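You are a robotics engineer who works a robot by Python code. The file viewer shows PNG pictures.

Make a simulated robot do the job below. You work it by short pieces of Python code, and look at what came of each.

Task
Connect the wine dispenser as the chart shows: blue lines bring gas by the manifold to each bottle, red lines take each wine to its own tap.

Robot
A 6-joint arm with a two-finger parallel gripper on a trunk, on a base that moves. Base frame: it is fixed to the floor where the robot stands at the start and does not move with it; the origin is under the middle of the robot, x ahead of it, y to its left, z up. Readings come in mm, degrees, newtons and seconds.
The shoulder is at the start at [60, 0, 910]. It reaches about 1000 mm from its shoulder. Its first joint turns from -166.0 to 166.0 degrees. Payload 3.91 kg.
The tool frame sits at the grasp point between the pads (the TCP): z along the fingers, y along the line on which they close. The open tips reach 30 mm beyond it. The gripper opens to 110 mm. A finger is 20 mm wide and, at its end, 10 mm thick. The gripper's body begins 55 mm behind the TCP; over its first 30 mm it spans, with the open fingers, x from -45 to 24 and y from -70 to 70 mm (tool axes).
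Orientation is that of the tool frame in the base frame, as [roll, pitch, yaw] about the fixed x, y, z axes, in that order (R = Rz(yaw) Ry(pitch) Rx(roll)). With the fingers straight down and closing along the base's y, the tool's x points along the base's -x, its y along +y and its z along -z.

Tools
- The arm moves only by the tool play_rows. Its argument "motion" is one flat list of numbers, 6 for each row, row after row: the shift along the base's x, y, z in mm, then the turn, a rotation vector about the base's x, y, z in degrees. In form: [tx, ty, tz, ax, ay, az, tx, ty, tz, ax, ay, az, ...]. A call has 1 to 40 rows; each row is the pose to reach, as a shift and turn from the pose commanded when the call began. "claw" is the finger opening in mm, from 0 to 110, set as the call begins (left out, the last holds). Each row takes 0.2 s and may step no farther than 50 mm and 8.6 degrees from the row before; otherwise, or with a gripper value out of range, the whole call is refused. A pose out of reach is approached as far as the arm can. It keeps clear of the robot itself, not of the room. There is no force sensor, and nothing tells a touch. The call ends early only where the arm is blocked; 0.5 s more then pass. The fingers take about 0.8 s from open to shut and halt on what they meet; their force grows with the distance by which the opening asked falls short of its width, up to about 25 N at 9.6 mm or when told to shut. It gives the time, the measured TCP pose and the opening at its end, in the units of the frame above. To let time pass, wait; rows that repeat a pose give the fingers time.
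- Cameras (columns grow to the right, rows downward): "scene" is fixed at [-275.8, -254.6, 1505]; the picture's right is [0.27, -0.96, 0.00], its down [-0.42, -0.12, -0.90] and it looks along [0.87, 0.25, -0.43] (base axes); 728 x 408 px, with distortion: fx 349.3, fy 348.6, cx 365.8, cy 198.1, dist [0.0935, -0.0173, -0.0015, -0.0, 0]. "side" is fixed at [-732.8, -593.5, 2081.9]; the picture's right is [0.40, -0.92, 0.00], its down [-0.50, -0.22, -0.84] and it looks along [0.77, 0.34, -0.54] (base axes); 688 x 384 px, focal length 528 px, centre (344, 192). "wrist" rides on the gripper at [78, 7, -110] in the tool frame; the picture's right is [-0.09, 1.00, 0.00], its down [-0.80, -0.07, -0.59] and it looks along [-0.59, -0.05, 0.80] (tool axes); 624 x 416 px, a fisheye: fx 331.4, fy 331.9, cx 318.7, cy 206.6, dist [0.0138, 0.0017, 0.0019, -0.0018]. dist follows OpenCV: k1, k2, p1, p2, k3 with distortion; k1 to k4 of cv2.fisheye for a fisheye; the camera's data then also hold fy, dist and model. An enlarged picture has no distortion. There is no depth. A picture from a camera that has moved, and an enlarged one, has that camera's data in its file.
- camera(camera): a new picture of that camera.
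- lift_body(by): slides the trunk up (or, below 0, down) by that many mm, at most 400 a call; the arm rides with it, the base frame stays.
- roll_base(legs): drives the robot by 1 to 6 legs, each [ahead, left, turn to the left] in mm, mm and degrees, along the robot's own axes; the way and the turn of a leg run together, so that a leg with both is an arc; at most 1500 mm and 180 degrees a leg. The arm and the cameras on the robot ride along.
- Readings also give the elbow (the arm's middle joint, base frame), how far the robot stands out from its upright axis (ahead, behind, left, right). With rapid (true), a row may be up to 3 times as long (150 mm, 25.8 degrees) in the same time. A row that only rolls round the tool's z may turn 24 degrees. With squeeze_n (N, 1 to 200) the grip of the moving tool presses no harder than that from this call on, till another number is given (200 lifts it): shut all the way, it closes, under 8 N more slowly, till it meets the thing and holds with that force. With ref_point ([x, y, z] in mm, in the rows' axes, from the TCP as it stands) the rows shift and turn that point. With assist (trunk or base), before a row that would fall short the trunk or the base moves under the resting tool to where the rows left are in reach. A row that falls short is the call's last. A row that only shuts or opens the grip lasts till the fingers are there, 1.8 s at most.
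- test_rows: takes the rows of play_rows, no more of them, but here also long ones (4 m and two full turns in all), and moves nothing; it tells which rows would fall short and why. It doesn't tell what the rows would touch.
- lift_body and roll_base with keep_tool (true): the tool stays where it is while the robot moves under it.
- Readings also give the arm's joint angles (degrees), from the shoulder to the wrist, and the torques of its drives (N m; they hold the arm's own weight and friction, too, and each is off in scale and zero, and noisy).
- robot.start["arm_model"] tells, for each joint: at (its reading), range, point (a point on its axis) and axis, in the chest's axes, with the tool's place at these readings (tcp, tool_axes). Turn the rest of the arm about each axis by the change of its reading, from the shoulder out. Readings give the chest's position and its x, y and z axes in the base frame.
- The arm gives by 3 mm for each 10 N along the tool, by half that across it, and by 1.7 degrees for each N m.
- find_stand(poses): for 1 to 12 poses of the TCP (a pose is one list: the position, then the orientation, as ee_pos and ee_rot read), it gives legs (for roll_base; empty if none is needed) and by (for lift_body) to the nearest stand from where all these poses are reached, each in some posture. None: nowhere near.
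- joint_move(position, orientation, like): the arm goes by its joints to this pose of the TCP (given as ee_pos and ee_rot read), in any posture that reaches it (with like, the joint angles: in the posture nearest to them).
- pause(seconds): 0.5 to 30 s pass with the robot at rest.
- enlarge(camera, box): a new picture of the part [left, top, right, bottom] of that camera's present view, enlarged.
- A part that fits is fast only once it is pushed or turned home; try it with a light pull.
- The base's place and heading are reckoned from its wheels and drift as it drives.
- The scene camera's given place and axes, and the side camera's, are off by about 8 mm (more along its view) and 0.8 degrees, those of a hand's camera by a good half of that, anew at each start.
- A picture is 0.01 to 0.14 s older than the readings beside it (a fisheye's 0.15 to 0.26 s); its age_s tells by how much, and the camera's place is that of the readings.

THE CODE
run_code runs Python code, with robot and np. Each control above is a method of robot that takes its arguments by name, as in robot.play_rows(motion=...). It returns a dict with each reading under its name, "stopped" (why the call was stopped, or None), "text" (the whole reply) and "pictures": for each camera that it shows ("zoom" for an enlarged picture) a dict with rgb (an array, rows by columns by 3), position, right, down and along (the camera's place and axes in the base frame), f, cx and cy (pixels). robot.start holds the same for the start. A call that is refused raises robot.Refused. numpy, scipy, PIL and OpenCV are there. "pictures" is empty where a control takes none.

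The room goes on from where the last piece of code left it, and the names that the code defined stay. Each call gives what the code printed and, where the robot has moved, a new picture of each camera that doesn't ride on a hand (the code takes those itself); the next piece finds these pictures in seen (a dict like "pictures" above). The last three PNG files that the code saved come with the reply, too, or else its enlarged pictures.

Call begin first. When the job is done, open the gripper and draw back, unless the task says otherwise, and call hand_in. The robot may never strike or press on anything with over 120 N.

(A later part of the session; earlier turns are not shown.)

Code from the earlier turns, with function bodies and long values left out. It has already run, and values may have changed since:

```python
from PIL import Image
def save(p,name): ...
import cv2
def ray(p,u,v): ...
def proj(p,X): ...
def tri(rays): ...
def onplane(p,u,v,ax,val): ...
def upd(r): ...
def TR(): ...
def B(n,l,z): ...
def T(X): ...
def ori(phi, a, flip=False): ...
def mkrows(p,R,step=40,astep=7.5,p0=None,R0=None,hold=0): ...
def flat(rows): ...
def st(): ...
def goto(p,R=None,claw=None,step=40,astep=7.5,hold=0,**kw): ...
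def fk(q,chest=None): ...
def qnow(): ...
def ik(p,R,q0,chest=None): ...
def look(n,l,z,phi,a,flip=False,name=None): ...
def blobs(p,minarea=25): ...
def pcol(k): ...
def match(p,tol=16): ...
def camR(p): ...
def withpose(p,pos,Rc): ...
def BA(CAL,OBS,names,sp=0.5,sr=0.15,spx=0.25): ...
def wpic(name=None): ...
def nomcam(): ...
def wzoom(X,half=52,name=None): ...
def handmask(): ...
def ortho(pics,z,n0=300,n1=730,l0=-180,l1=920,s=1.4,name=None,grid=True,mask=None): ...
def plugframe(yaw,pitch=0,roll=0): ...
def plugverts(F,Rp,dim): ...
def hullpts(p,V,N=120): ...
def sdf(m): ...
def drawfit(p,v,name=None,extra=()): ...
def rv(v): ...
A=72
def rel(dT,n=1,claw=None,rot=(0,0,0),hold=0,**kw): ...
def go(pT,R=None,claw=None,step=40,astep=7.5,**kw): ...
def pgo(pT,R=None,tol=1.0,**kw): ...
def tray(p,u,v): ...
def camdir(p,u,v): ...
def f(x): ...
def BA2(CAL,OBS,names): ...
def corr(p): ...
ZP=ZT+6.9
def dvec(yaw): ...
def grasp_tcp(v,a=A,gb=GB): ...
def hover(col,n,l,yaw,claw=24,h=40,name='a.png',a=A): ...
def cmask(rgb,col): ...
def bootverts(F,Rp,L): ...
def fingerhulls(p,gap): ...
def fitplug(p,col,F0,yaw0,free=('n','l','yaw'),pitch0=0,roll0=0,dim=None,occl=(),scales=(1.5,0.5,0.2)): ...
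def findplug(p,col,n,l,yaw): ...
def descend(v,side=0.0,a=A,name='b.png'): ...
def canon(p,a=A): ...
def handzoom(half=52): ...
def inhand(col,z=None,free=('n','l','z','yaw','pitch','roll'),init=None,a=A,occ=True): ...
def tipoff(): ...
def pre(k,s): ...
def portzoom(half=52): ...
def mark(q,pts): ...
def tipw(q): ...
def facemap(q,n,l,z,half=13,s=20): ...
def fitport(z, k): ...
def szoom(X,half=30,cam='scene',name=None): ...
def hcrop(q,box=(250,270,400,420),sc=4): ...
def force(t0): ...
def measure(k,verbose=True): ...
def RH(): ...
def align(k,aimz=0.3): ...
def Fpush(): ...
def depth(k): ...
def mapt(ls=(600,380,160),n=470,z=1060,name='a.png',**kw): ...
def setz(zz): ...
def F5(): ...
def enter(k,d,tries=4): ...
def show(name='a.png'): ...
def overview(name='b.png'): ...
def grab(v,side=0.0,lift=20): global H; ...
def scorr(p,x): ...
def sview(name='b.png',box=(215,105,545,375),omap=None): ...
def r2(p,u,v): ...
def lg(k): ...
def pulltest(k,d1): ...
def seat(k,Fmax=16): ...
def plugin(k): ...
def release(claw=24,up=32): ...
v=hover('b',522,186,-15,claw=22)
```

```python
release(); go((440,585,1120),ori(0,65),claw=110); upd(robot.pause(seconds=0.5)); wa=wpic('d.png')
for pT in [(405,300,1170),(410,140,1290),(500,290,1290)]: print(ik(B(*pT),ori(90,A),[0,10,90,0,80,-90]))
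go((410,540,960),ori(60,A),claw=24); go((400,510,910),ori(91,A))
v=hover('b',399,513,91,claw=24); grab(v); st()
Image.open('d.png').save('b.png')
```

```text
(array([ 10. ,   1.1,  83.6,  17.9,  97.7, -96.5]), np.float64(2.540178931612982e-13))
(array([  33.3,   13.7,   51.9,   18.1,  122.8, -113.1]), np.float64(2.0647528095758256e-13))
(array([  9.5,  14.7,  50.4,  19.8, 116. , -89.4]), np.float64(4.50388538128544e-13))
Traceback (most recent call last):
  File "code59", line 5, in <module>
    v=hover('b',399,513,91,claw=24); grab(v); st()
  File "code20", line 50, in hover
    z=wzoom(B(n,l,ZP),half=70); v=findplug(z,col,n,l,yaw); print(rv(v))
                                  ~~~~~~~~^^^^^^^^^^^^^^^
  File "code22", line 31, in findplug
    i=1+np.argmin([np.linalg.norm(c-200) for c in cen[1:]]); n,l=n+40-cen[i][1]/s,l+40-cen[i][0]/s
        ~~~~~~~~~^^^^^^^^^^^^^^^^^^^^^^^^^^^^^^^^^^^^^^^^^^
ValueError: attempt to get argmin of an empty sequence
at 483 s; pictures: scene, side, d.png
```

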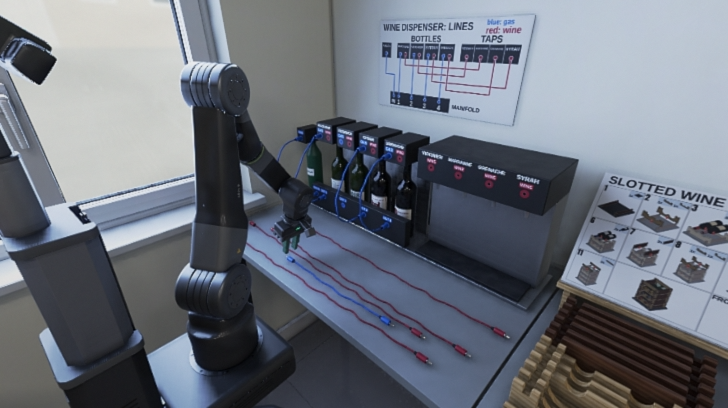

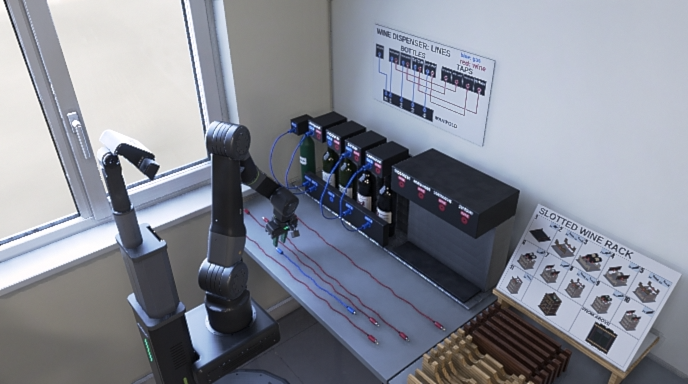

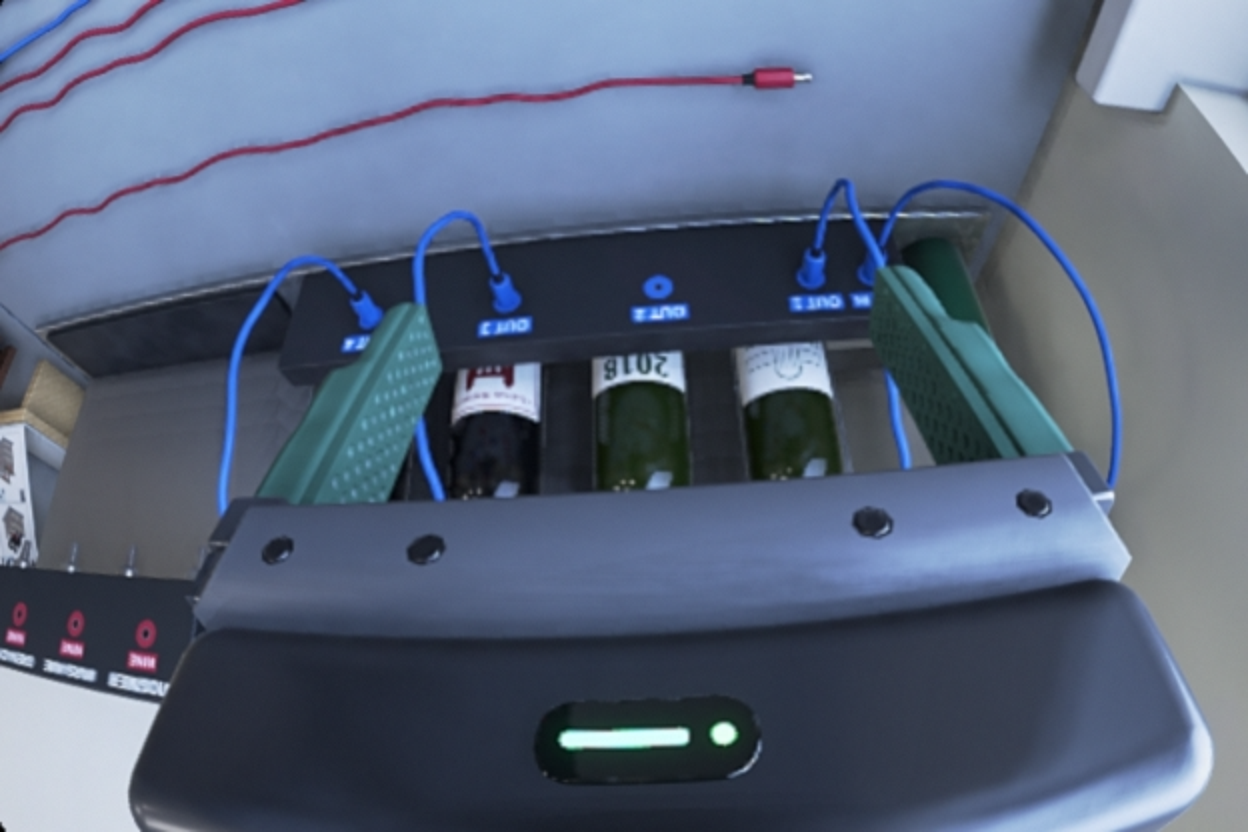

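```python
def findplug(p,col,n,l,yaw):
    s=5; o=ortho([p],ZP,n-40,n+40,l-40,l+40,s=s,grid=False); el=lambda k:cv2.getStructuringElement(cv2.MORPH_ELLIPSE,(k,k))
    m0=cmask(o,col).astype(np.uint8)
    for kc in (1,31,45):
        m=cv2.morphologyEx(cv2.morphologyEx(m0,cv2.MORPH_CLOSE,el(kc)),cv2.MORPH_OPEN,el(55))
        k,lab,stt,cen=cv2.connectedComponentsWithStats(m)
        if k>1:
            i=1+np.argmin([np.linalg.norm(c-200) for c in cen[1:]]); n,l=n+40-cen[i][1]/s,l+40-cen[i][0]/s; break
    best=None
    for dy,ds in ((0,10.5),(0,8),(0,13),(0,5),(0,16),(-12,10.5),(12,10.5),(-25,10.5),(25,10.5)):
        F=np.array([n,l,ZP])+ds*dvec(yaw+dy)
        v=fitplug(p,col,F,yaw+dy)
        if best is None or v['inl']>best['inl']: best=v
        if v['inl']>0.93: break
    return best
v=hover('b',399,513,91,claw=24); st()
for ch in (1050,1100):
  for pT in [(410,140,1290),(500,290,1290)]: print(ch,ik(B(*pT),ori(90,A),[0,10,90,0,80,-90],ch))
```

```text
{'n': 398.46, 'l': 525.0, 'z': 806.9, 'yaw': 91.32, 'pitch': 0.0, 'roll': 0.0, 'w': 13.8, 'L': 26.0, 'inl': 0.94}
T [400.6 503.9 871.4] gap 23.8 j [-25.8, 23.8, 0.0, 113.4, 27.1, 37.8, -84.5] stop None t 484.3
1050 (array([  33.3,   12.3,   66.3,   16.2,  110.3, -117.3]), np.float64(3.308201067658592e-13))
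1050 (array([  9.4,  13.3,  64.8,  18.3, 103.7, -93.8]), np.float64(4.0985898565553703e-13))
1100 (array([  33.2,   12.7,   73.8,   15.5,  102.7, -119.6]), np.float64(7.049586125840492e-13))
1100 (array([  9.4,  13.7,  72.3,  17.8,  96.2, -96.3]), np.float64(4.181686250884237e-13))
at 484 s; pictures: scene, side, a.png
```

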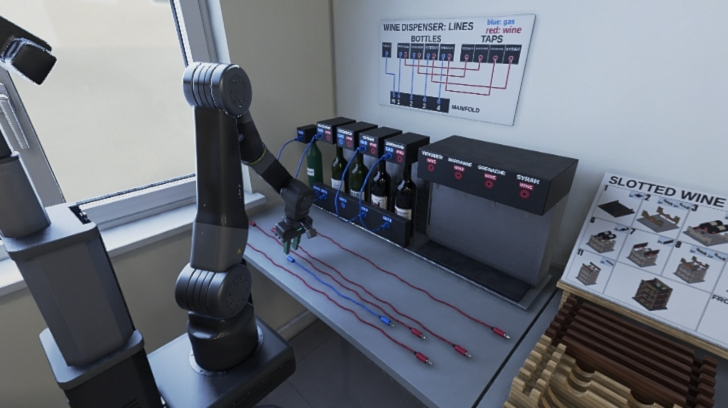

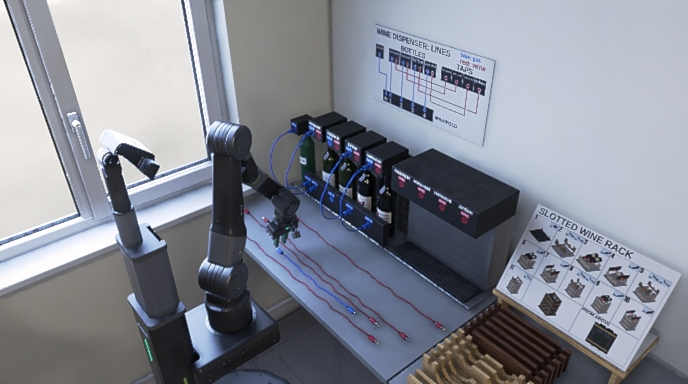

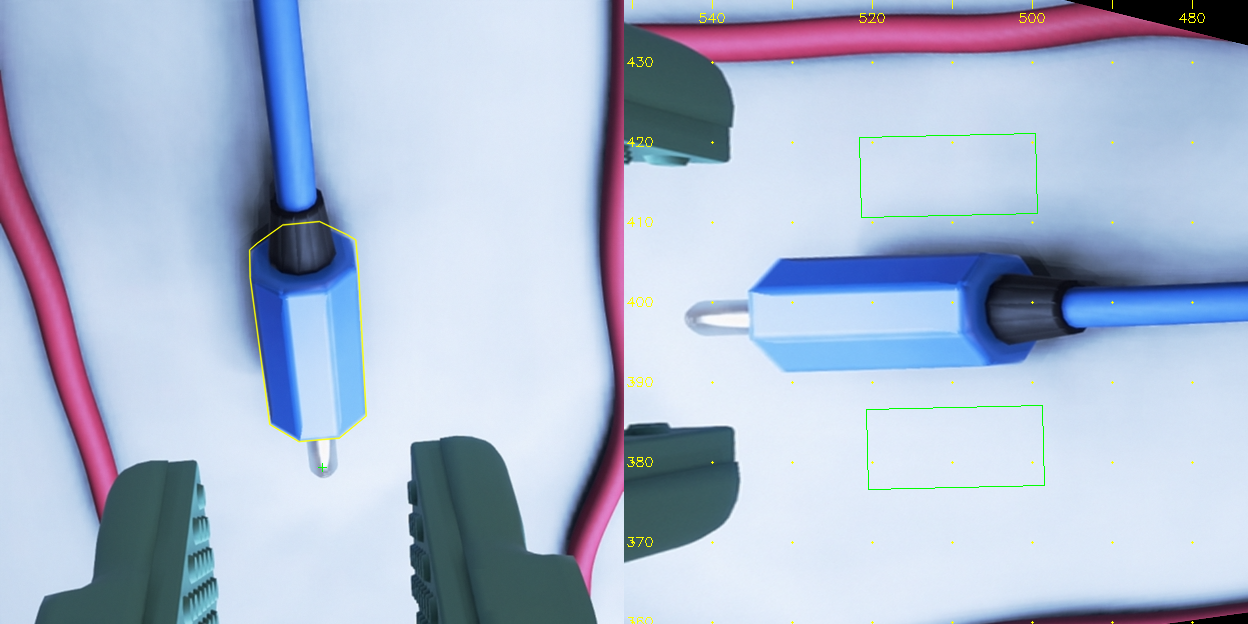

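```python
grab(v)
go((400,450,1000),ori(90,A),step=25); upd(robot.lift_body(by=130)); st()
go((410,290,1200),ori(90,A),step=25); go((420,210,1270),ori(90,A),step=20); go((430,190,1300),ori(90,A),step=10); upd(robot.pause(seconds=1.5))
p=sview(box=(250,100,570,380),omap=None)
```

```text
low {'n': 397.96, 'l': 524.09, 'z': 806.9, 'yaw': 91.44, 'pitch': 0.0, 'roll': 0.0, 'w': 13.8, 'L': 26.0, 'inl': 0.96}
at [-0.6  0.6  0.3]
open {'n': 24.29, 'l': -0.7, 'z': -26.92, 'yaw': 0.06, 'pitch': 0.0, 'roll': -0.31, 'w': 13.8, 'L': 26.0, 'inl': 0.98} z by pose -26.2
held {'n': 24.29, 'l': -0.1, 'z': -26.73, 'yaw': 0.0, 'pitch': 0.0, 'roll': -0.92, 'w': 13.8, 'L': 26.0, 'inl': 1.0} gap 13.2
free {'n': 24.13, 'l': -0.18, 'z': -26.73, 'yaw': -0.66, 'pitch': -0.76, 'roll': -1.28, 'w': 13.8, 'L': 26.0, 'inl': 0.95}
T [ 399.5  450.3 1126.9] gap 13.2 j [-17.5, 6.7, 0.0, 106.8, 19.3, 62.2, -79.6] stop None t 493.6
at 501 s; pictures: scene, side, c.png, b.png
```

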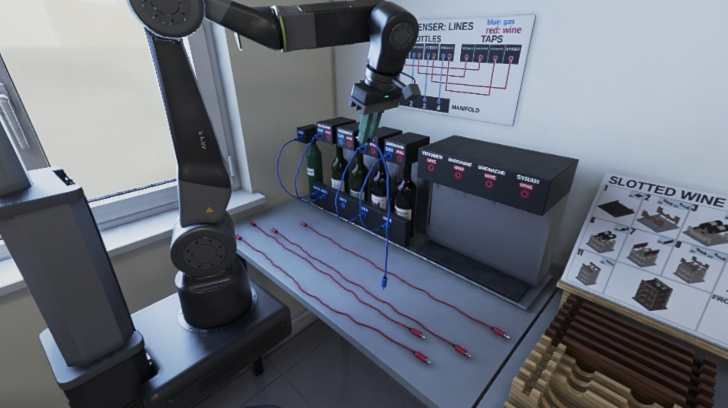

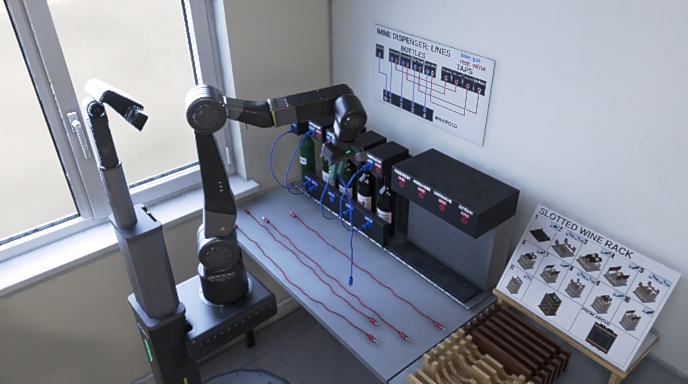

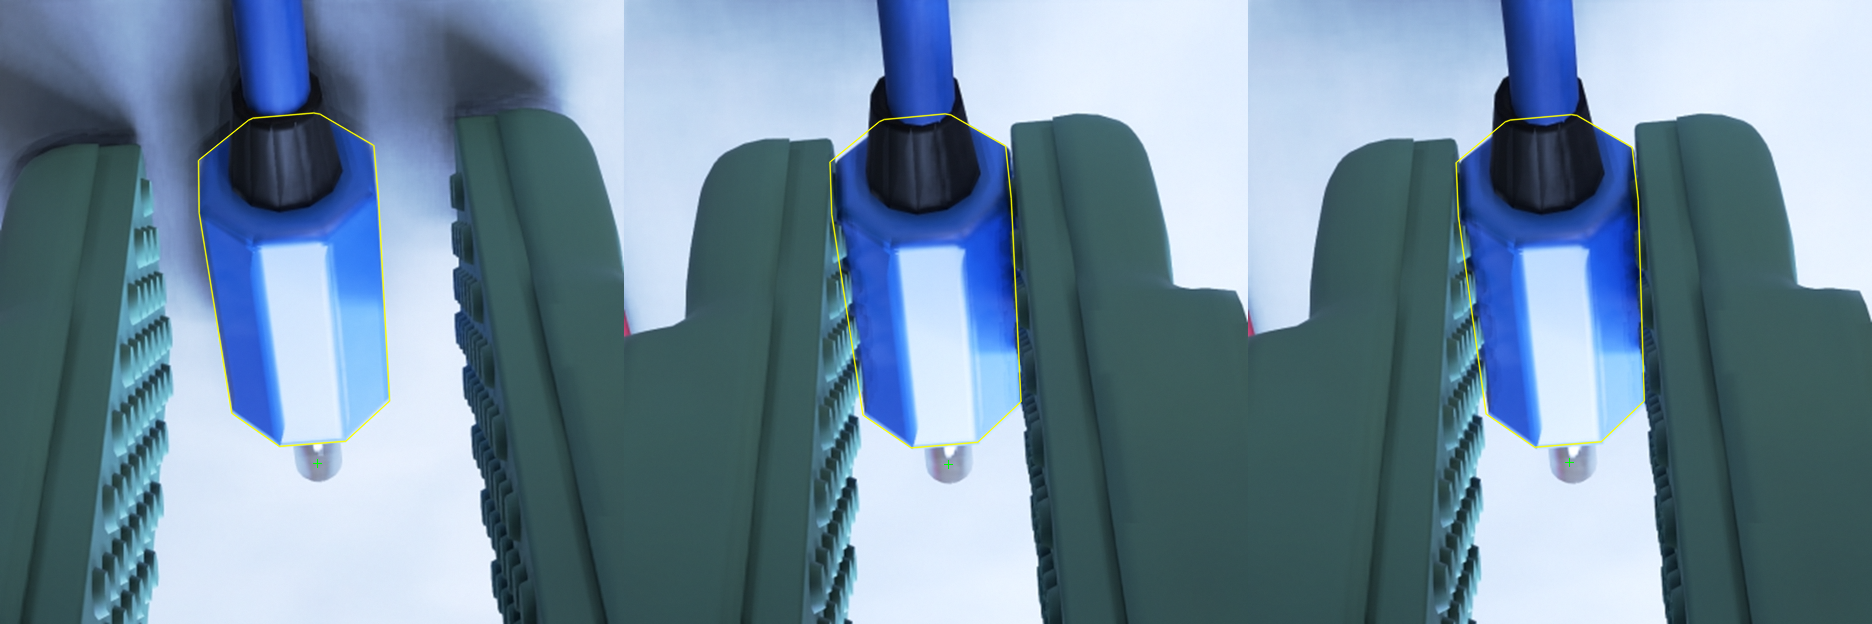

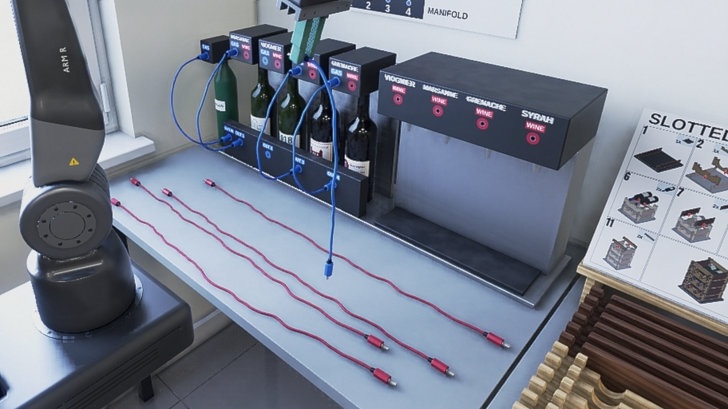

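```python
o,d=ray(p,327,279); o=T(o); d=T(d); X=o+d*(430-o[0])/d[0]; print('tip',X)
zt=1300-(X[2]-800); print(zt)
go((497,260,1300),ori(90,A),step=10); upd(robot.pause(seconds=2))
go((497,275,zt+3),ori(90,A),step=8); go((497,340,zt-22),ori(90,A),step=10); go((497,440,zt-85),ori(90,A),step=15); go((495,540,zt-200),ori(80,A),step=20)
upd(robot.lift_body(by=-120,keep_tool=True))
p=sview(box=(250,170,470,320),omap='a.png'); st()
```

```text
tip [430.  132.5 880.8]
1219.1708524722912
T [ 497.4  539.  1019.8] gap 13.2 j [-25.7, 19.0, 0.0, 91.3, 16.2, 60.0, -60.1] stop None t 519.0
at 519 s; pictures: scene, side, b.png, a.png
```

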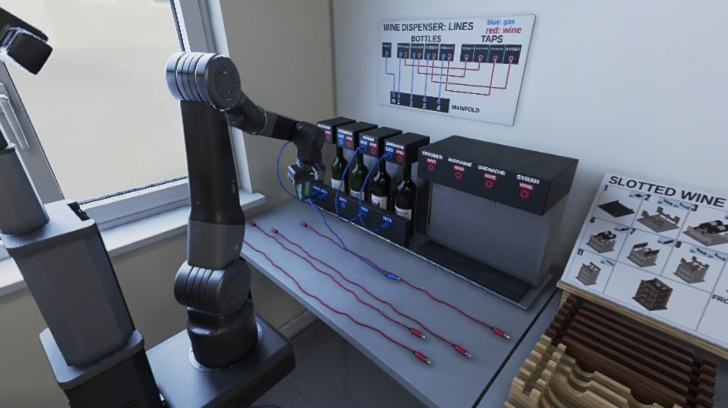

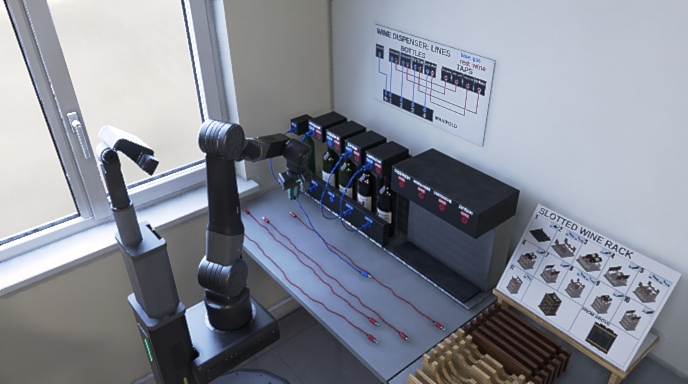

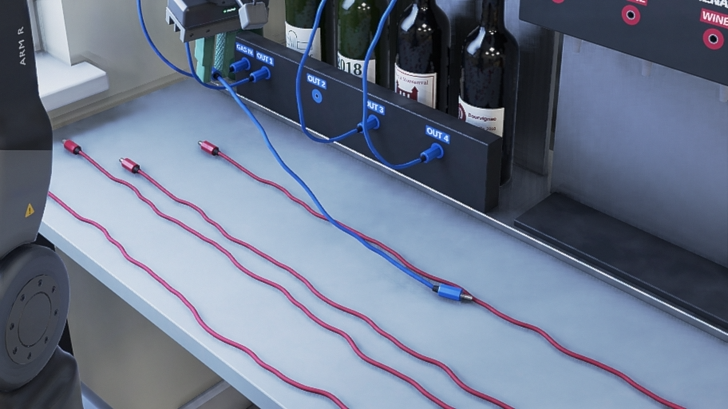

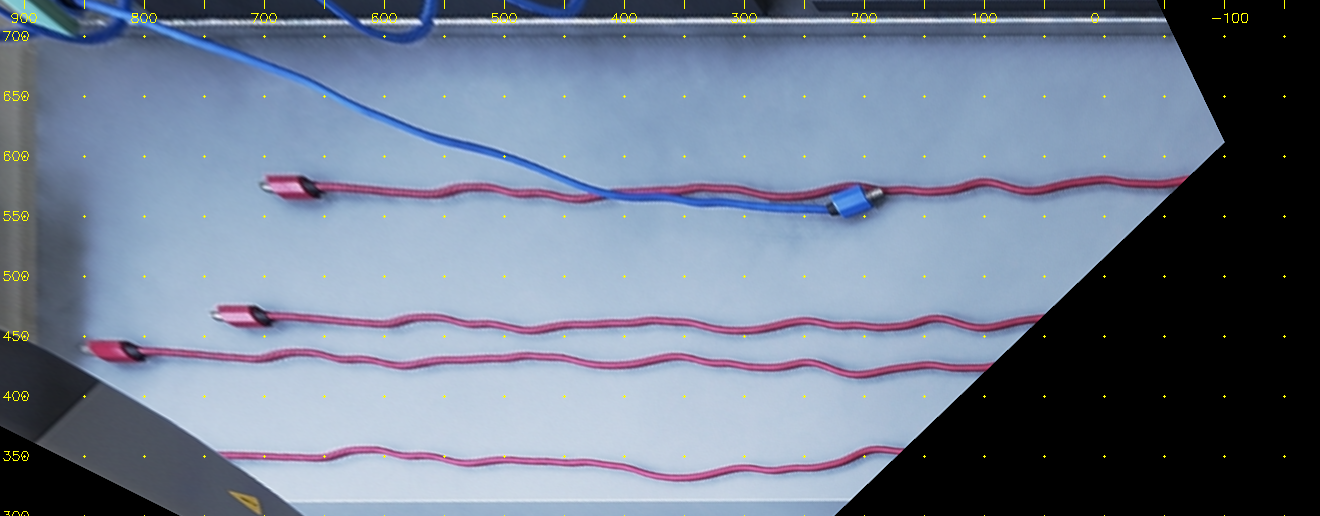

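```python
go((400,520,1000),ori(115,A),step=20); go((320,510,1000),ori(130,A),step=15); st()
p=sview(box=(250,170,470,320),omap='a.png')
```

```text
T [ 322.8  510.6 1001.4] gap 13.2 j [-33.7, 5.5, 0.0, 109.8, 19.6, 67.6, -102.9] stop None t 522.5
at 522 s; pictures: scene, side, b.png, a.png
```

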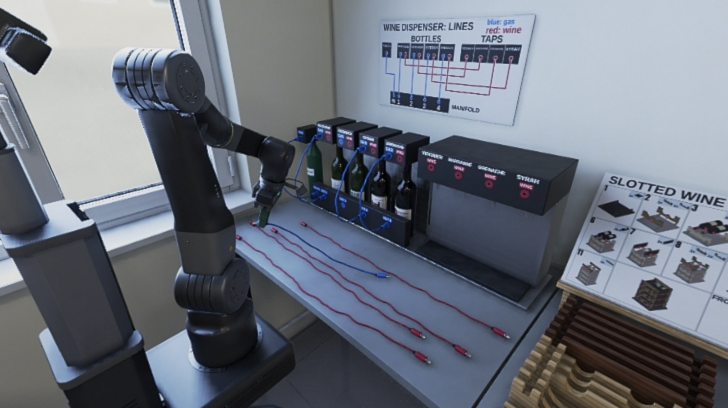

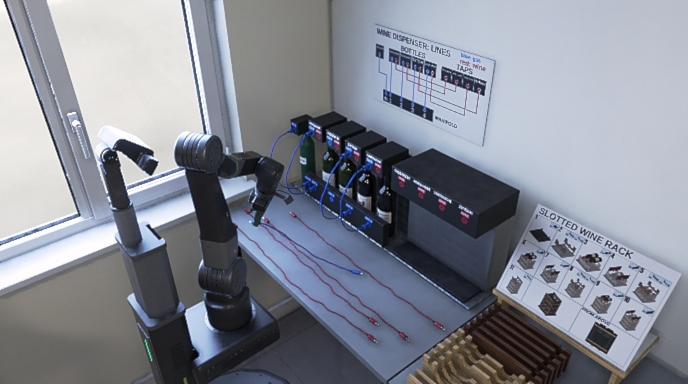

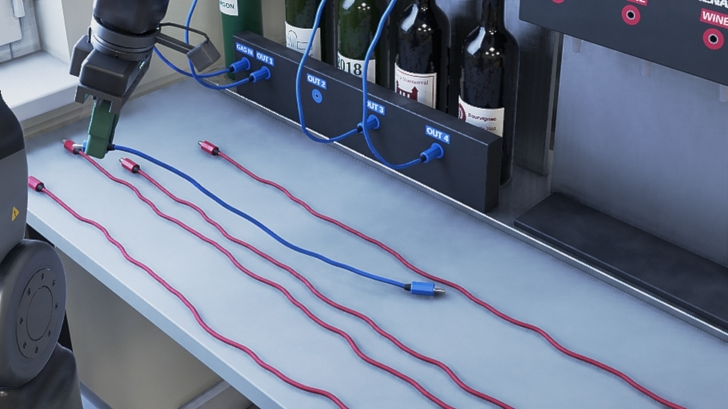

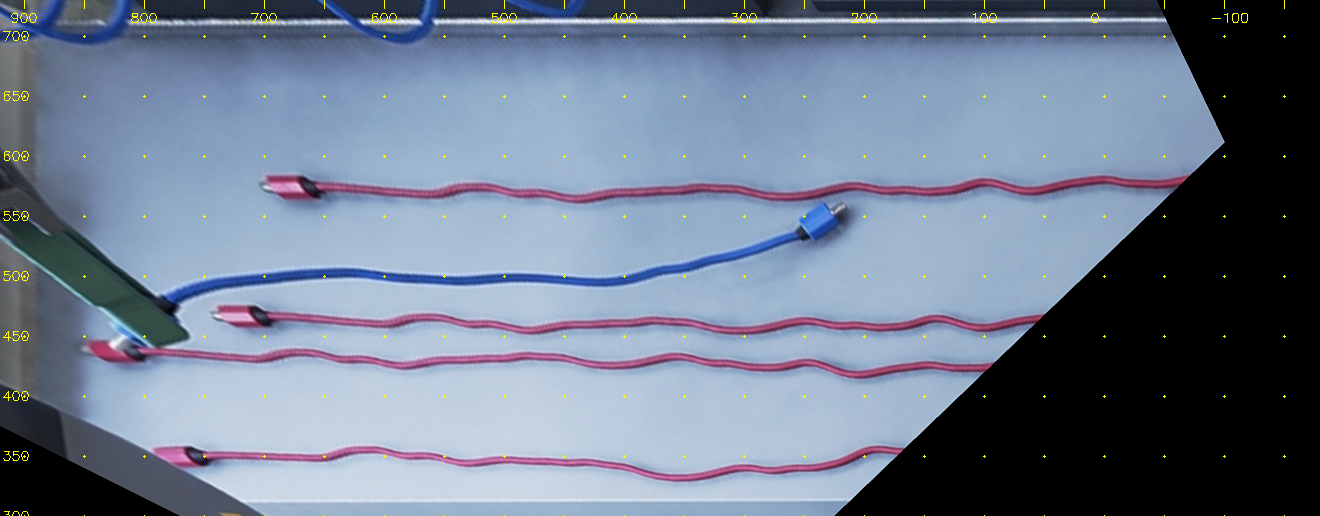

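```python
go((275,530,1020),ori(130,A),step=12); go((400,590,990),ori(60,A),step=25); go((490,590,930),ori(0,A),step=25); go(pre('O2',45),ori(0,A),step=25); st()
ok=plugin('O2'); p=sview(box=(250,170,470,320),omap='c.png')
```

```text
T [621.6 585.5 895.3] gap 13.2 j [-32.7, 41.8, 0.0, 85.7, -16.4, 38.4, 45.8] stop None t 531.0
  port-tip [17.97, -0.54, 0.48] rad 10.40 96 resp 102 dn_pose 18.4
  port-tip [6.5, -0.47, -0.35] rad 10.39 56 resp 93 dn_pose 6.8
  port-tip [4.19, 0.11, -2.08] rad 10.31 45 resp 61 dn_pose 3.8
  port-tip [3.56, 0.57, -1.18] rad 10.38 46 resp 62 dn_pose 3.8
  port-tip [3.48, 0.44, -0.17] rad 10.37 49 resp 67 dn_pose 3.6
  enter adv 1.0 depth 1.1 F -0.0 [-0.1  0.1  0.6]
  enter adv 2.8 depth 2.9 F 2.5 [1.2 2.1 1.6]
  enter adv 4.6 depth 4.5 F 3.6 [3.2 1.9 0.1]
  seat 5.6/4.4 6.2/5.6 7.1/5.9 7.6/8.5 8.7/12.2 13.4/10.4 14.0/11.0 14.2/13.2 14.2/18.4
  pull 14.2/4.9 14.2/1.5 13.9/-4.5 depth 13.9 -> 13.5
  again 10.0, rest 2.1
OK O2
at 548 s; pictures: scene, side, a.png, b.png, c.png
```

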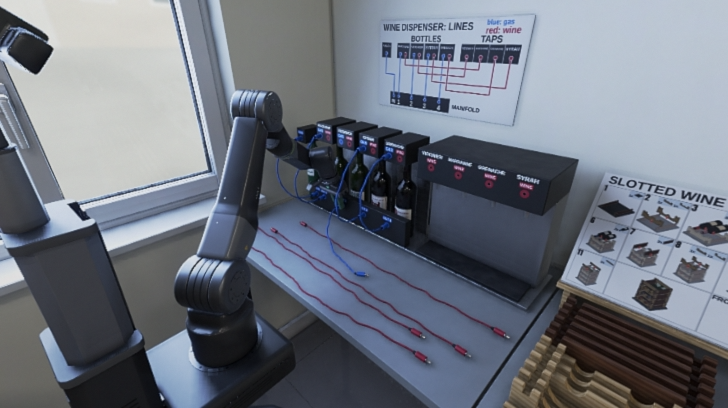

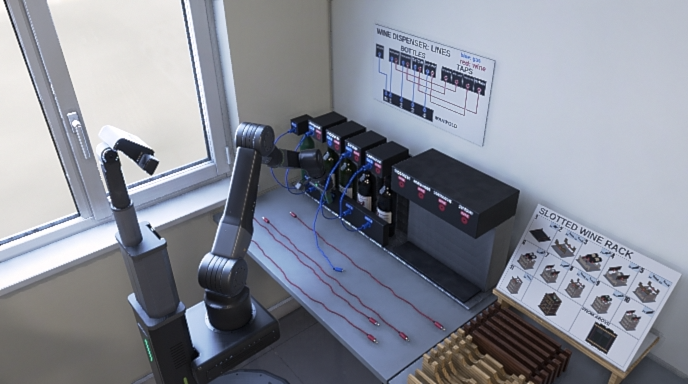

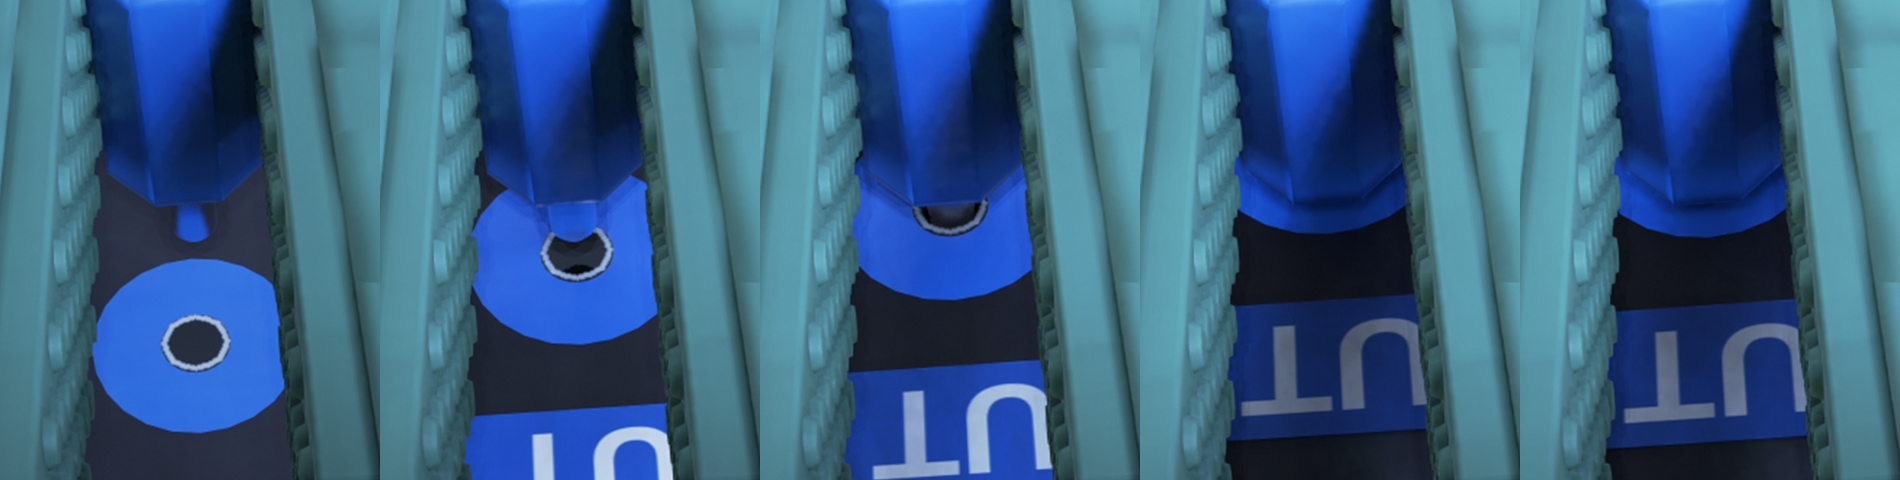

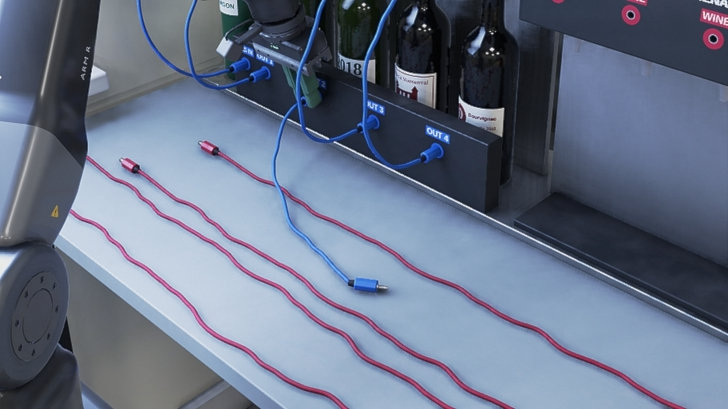

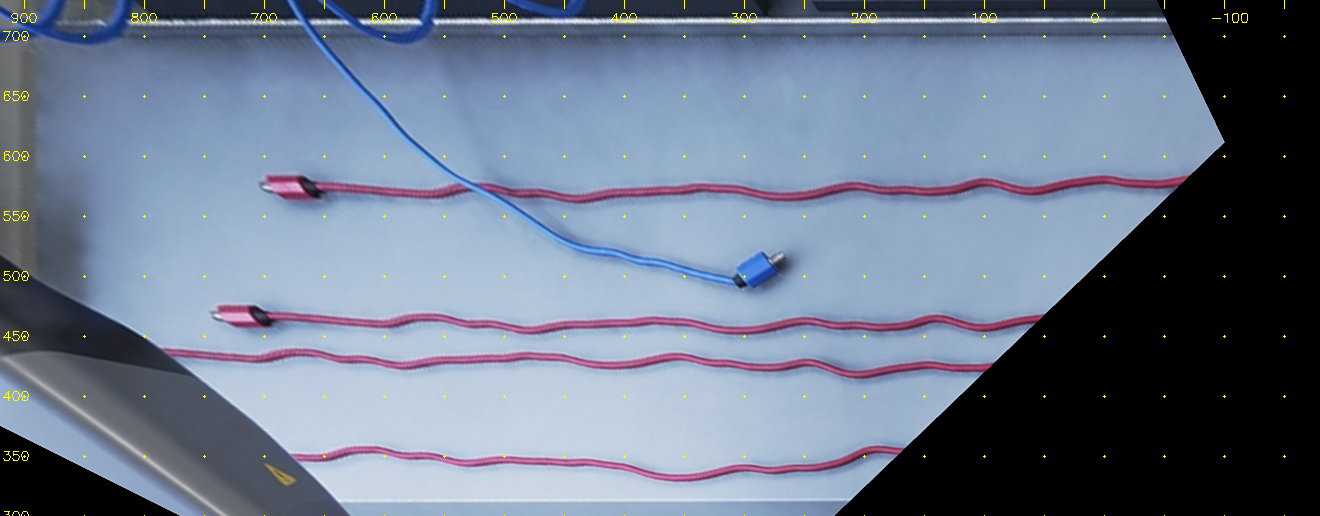

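```python
release(); go((460,585,960),ori(0,A),claw=24); go((460,330,930),ori(-57,A))
v=hover('b',503,289,-57,claw=23); st()
```

```text
{'n': 511.01, 'l': 278.38, 'z': 806.9, 'yaw': -58.32, 'pitch': 0.0, 'roll': 0.0, 'w': 13.8, 'L': 26.0, 'inl': 0.98}
T [501.3 297.2 868.2] gap 23.7 j [-7.4, 31.7, 0.0, 115.6, -34.6, 29.6, 95.7] stop None t 556.9
at 557 s; pictures: scene, side, a.png
```

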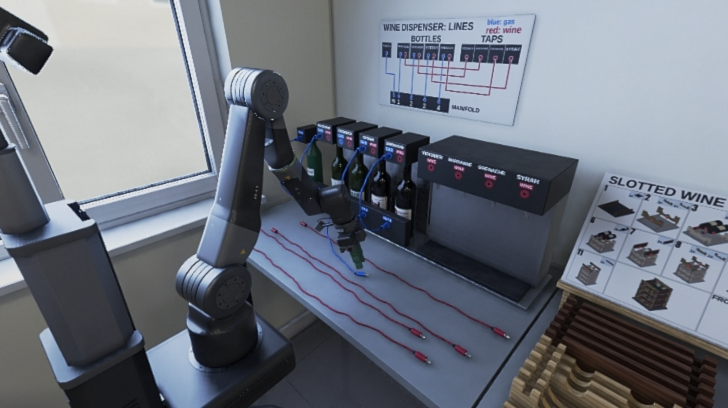

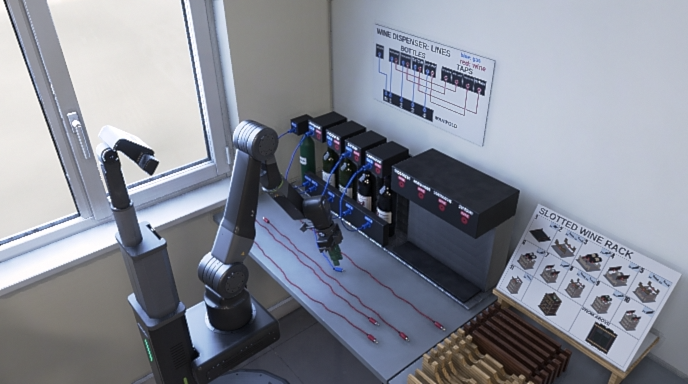

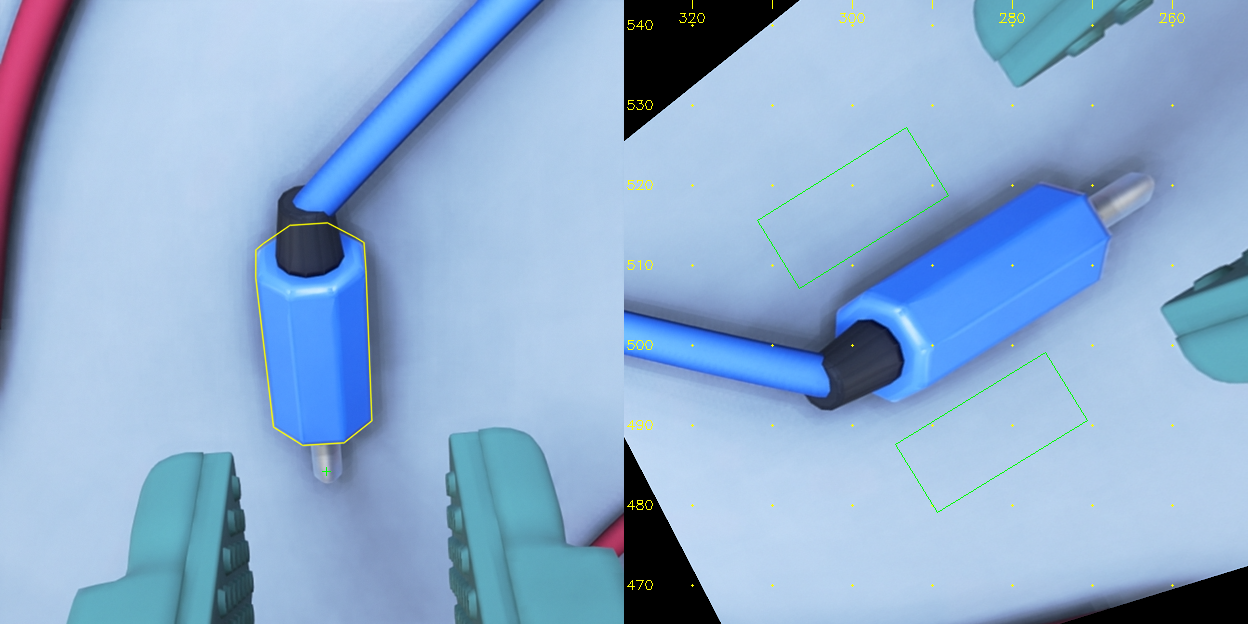

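```python
grab(v)
go((470,375,885),ori(-65,A),step=25); go((450,480,920),ori(-50,A),step=25); go((470,570,1020),ori(-20,A),step=25); go((540,585,1120),ori(0,A),step=25); go(pre('Vg',50),ori(0,A),step=25); st()
ok=plugin('Vg'); sview('b.png',box=(260,100,420,260))
```

```text
low {'n': 509.85, 'l': 278.66, 'z': 806.9, 'yaw': -58.01, 'pitch': 0.0, 'roll': 0.0, 'w': 13.8, 'L': 26.0, 'inl': 0.98}
at [ 0.7 -0.9 -0.6]
open {'n': 23.66, 'l': 0.42, 'z': -27.13, 'yaw': 0.01, 'pitch': 0.0, 'roll': 0.67, 'w': 13.8, 'L': 26.0, 'inl': 1.0} z by pose -25.3
held {'n': 23.4, 'l': 0.2, 'z': -26.72, 'yaw': 0.0, 'pitch': 0.0, 'roll': 0.55, 'w': 13.8, 'L': 26.0, 'inl': 1.0} gap 13.0
free {'n': 23.19, 'l': 0.24, 'z': -26.72, 'yaw': 0.08, 'pitch': -1.91, 'roll': 0.78, 'w': 13.8, 'L': 26.0, 'inl': 1.0}
T [ 621.1  582.6 1158.6] gap 13.0 j [-32.8, 27.4, 0.0, 61.9, -10.5, 75.8, 35.5] stop None t 570.2
  port-tip [16.64, -0.21, 1.03] rad 10.37 92 resp 117 dn_pose 16.9
  port-tip [6.49, 0.43, 0.09] rad 10.32 59 resp 94 dn_pose 6.3
  port-tip [4.71, 0.14, -0.95] rad 10.36 46 resp 66 dn_pose 4.8
  port-tip [2.97, -0.85, -0.52] rad 10.29 45 resp 58 dn_pose 2.5
  port-tip [4.6, -1.25, -0.97] rad 10.39 46 resp 59 dn_pose 4.9
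  port-tip [2.94, -0.75, 0.38] rad 10.34 46 resp 57 dn_pose 2.8
  port-tip [3.5, 0.62, -0.81] rad 10.35 45 resp 59 dn_pose 3.5
  enter adv 1.0 depth -0.0 F 0.1 [ 0.4 -0.3 -0. ]
  enter adv 2.8 depth 1.5 F 0.5 [ 1.2 -0.2 -0.8]
  enter adv 4.6 depth 2.1 F 0.8 [ 2.6 -0.9 -1.9]
  enter adv 6.4 depth 3.6 F 3.8 [ 4.8 -0.  -0.2]
  seat 6.1/3.3 6.4/5.2 7.6/7.3 8.9/10.9 11.7/9.3 12.9/10.8 12.9/17.2
  pull 12.8/2.0 12.9/-0.1 12.9/-6.0 depth 12.5 -> 12.6
  again 10.5, rest -2.6
OK Vg
at 589 s; pictures: scene, side, c.png, a.png, b.png
```

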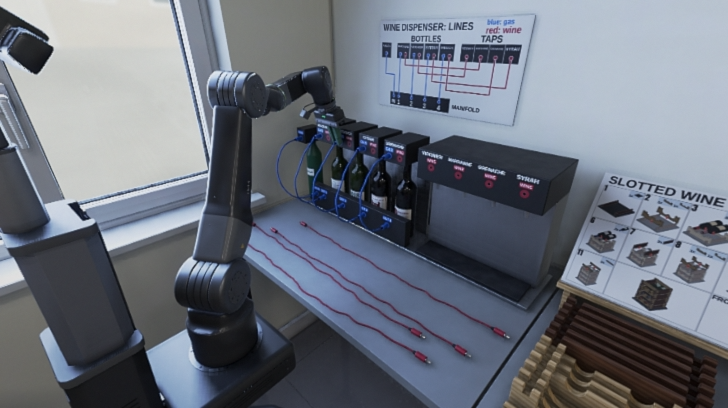

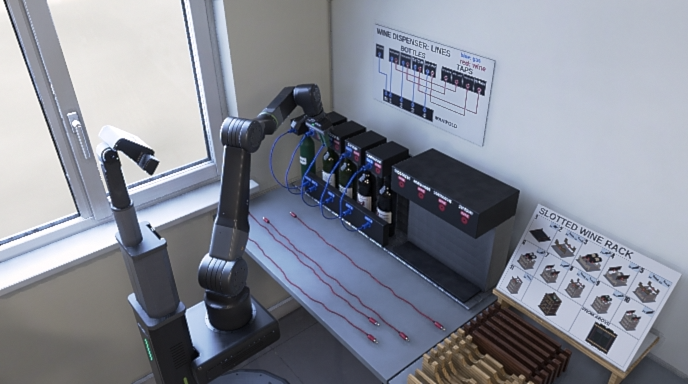

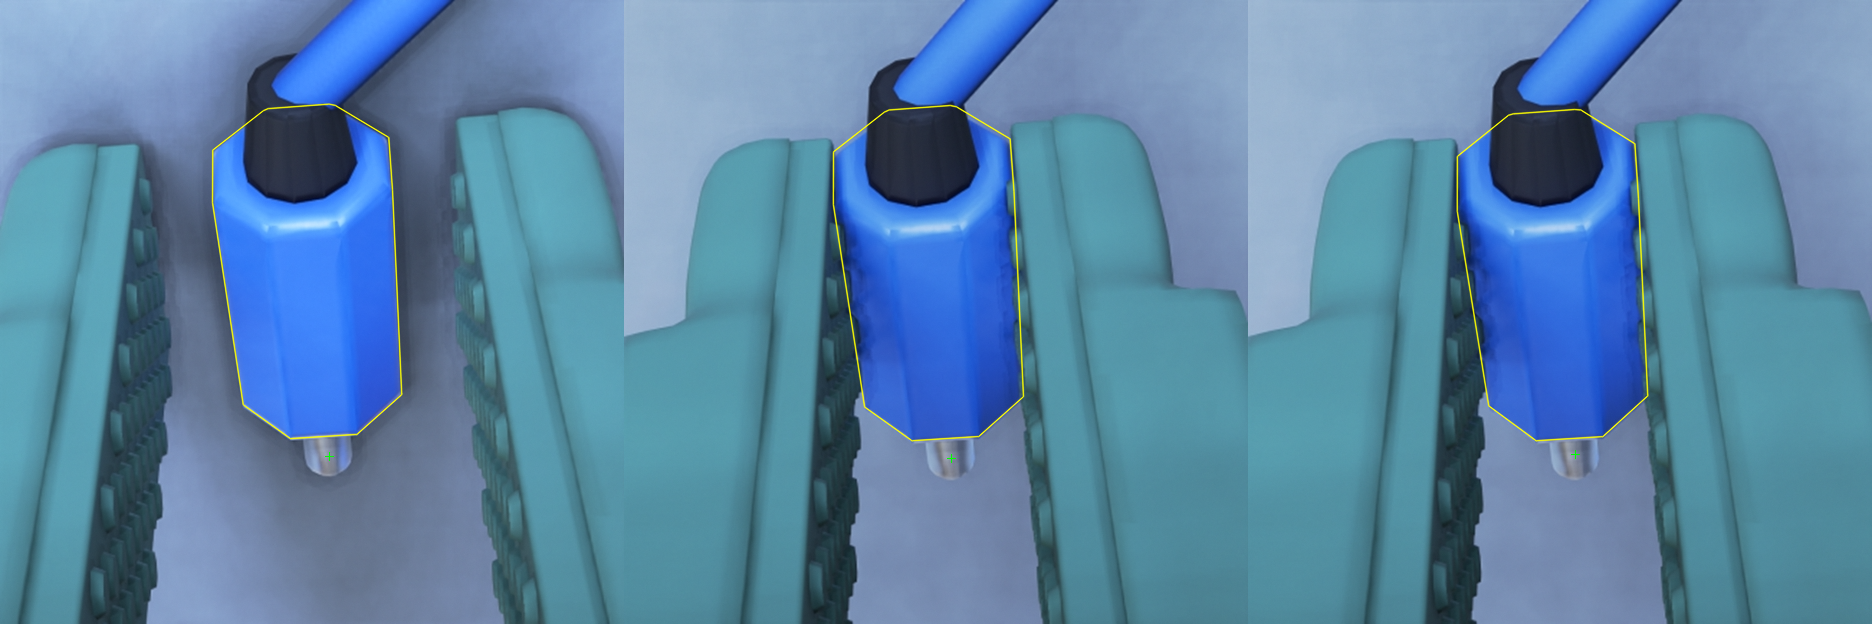

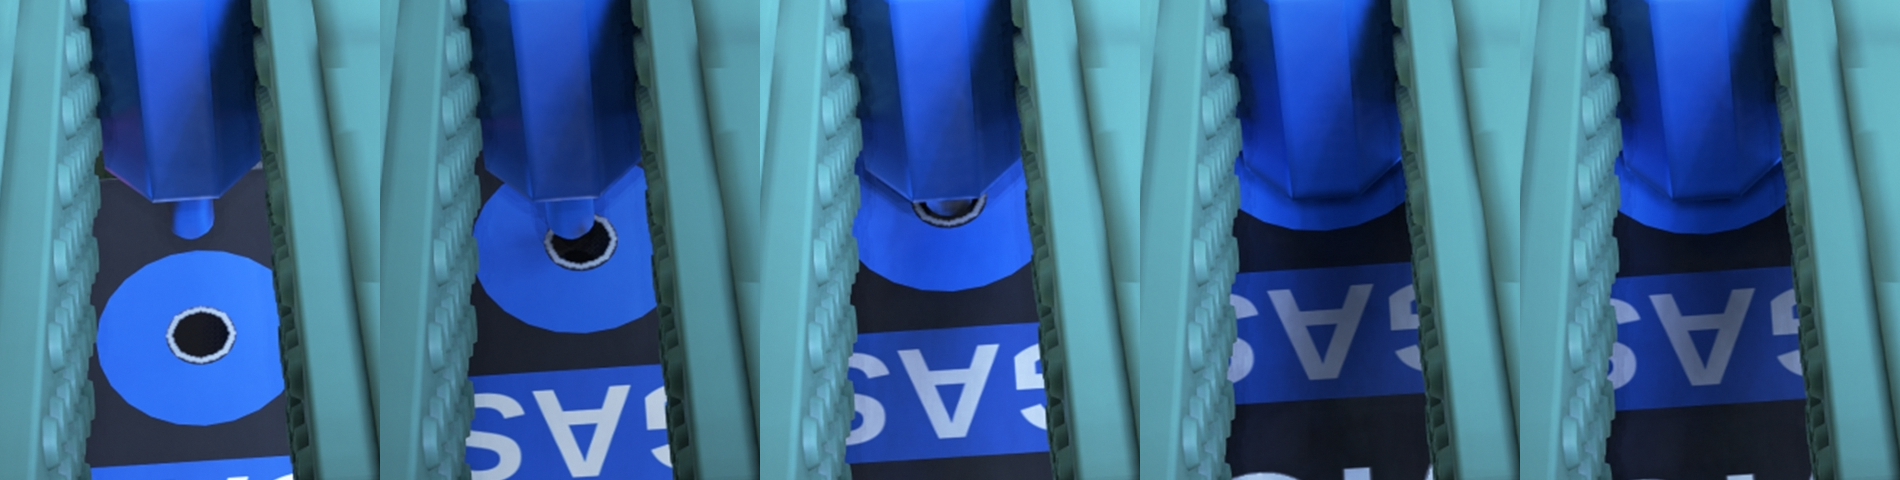

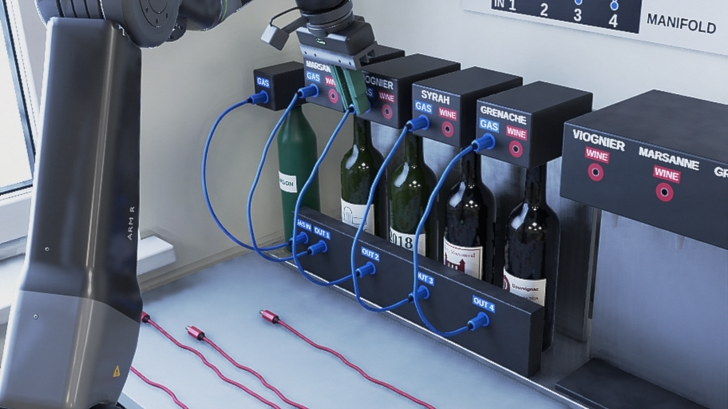

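```python
release(); go((480,500,1190),ori(0,A),claw=26); upd(robot.lift_body(by=80,keep_tool=True))
go((470,100,1080),ori(-50,A)); go((560,-60,960),ori(-88,A)); upd(robot.pause(seconds=0.5)); wa=wpic('b.png')
z=wzoom(B(581,-127,ZP),half=52); v=findplug(z,'r',581,-127,-88); print(rv(v))
print(rv(fitplug(z,'r',(v['n'],v['l'],ZP),v['yaw'],free=('n','l','yaw','w','L','roll')))); drawfit(z,v,'a.png'); st()
```

```text
{'n': 582.74, 'l': -135.54, 'z': 806.9, 'yaw': -88.98, 'pitch': 0.0, 'roll': 0.0, 'w': 13.8, 'L': 26.0, 'inl': 0.98}
{'n': 582.62, 'l': -135.57, 'z': 806.9, 'yaw': -89.48, 'pitch': 0.0, 'roll': -1.1, 'w': 13.47, 'L': 26.05, 'inl': 1.0}
T [559.  -59.5 953.1] gap 26.1 j [32.0, 48.7, 0.0, 76.3, -20.8, 47.0, 70.8] stop None t 601.0
at 601 s; pictures: scene, side, b.png, a.png
```

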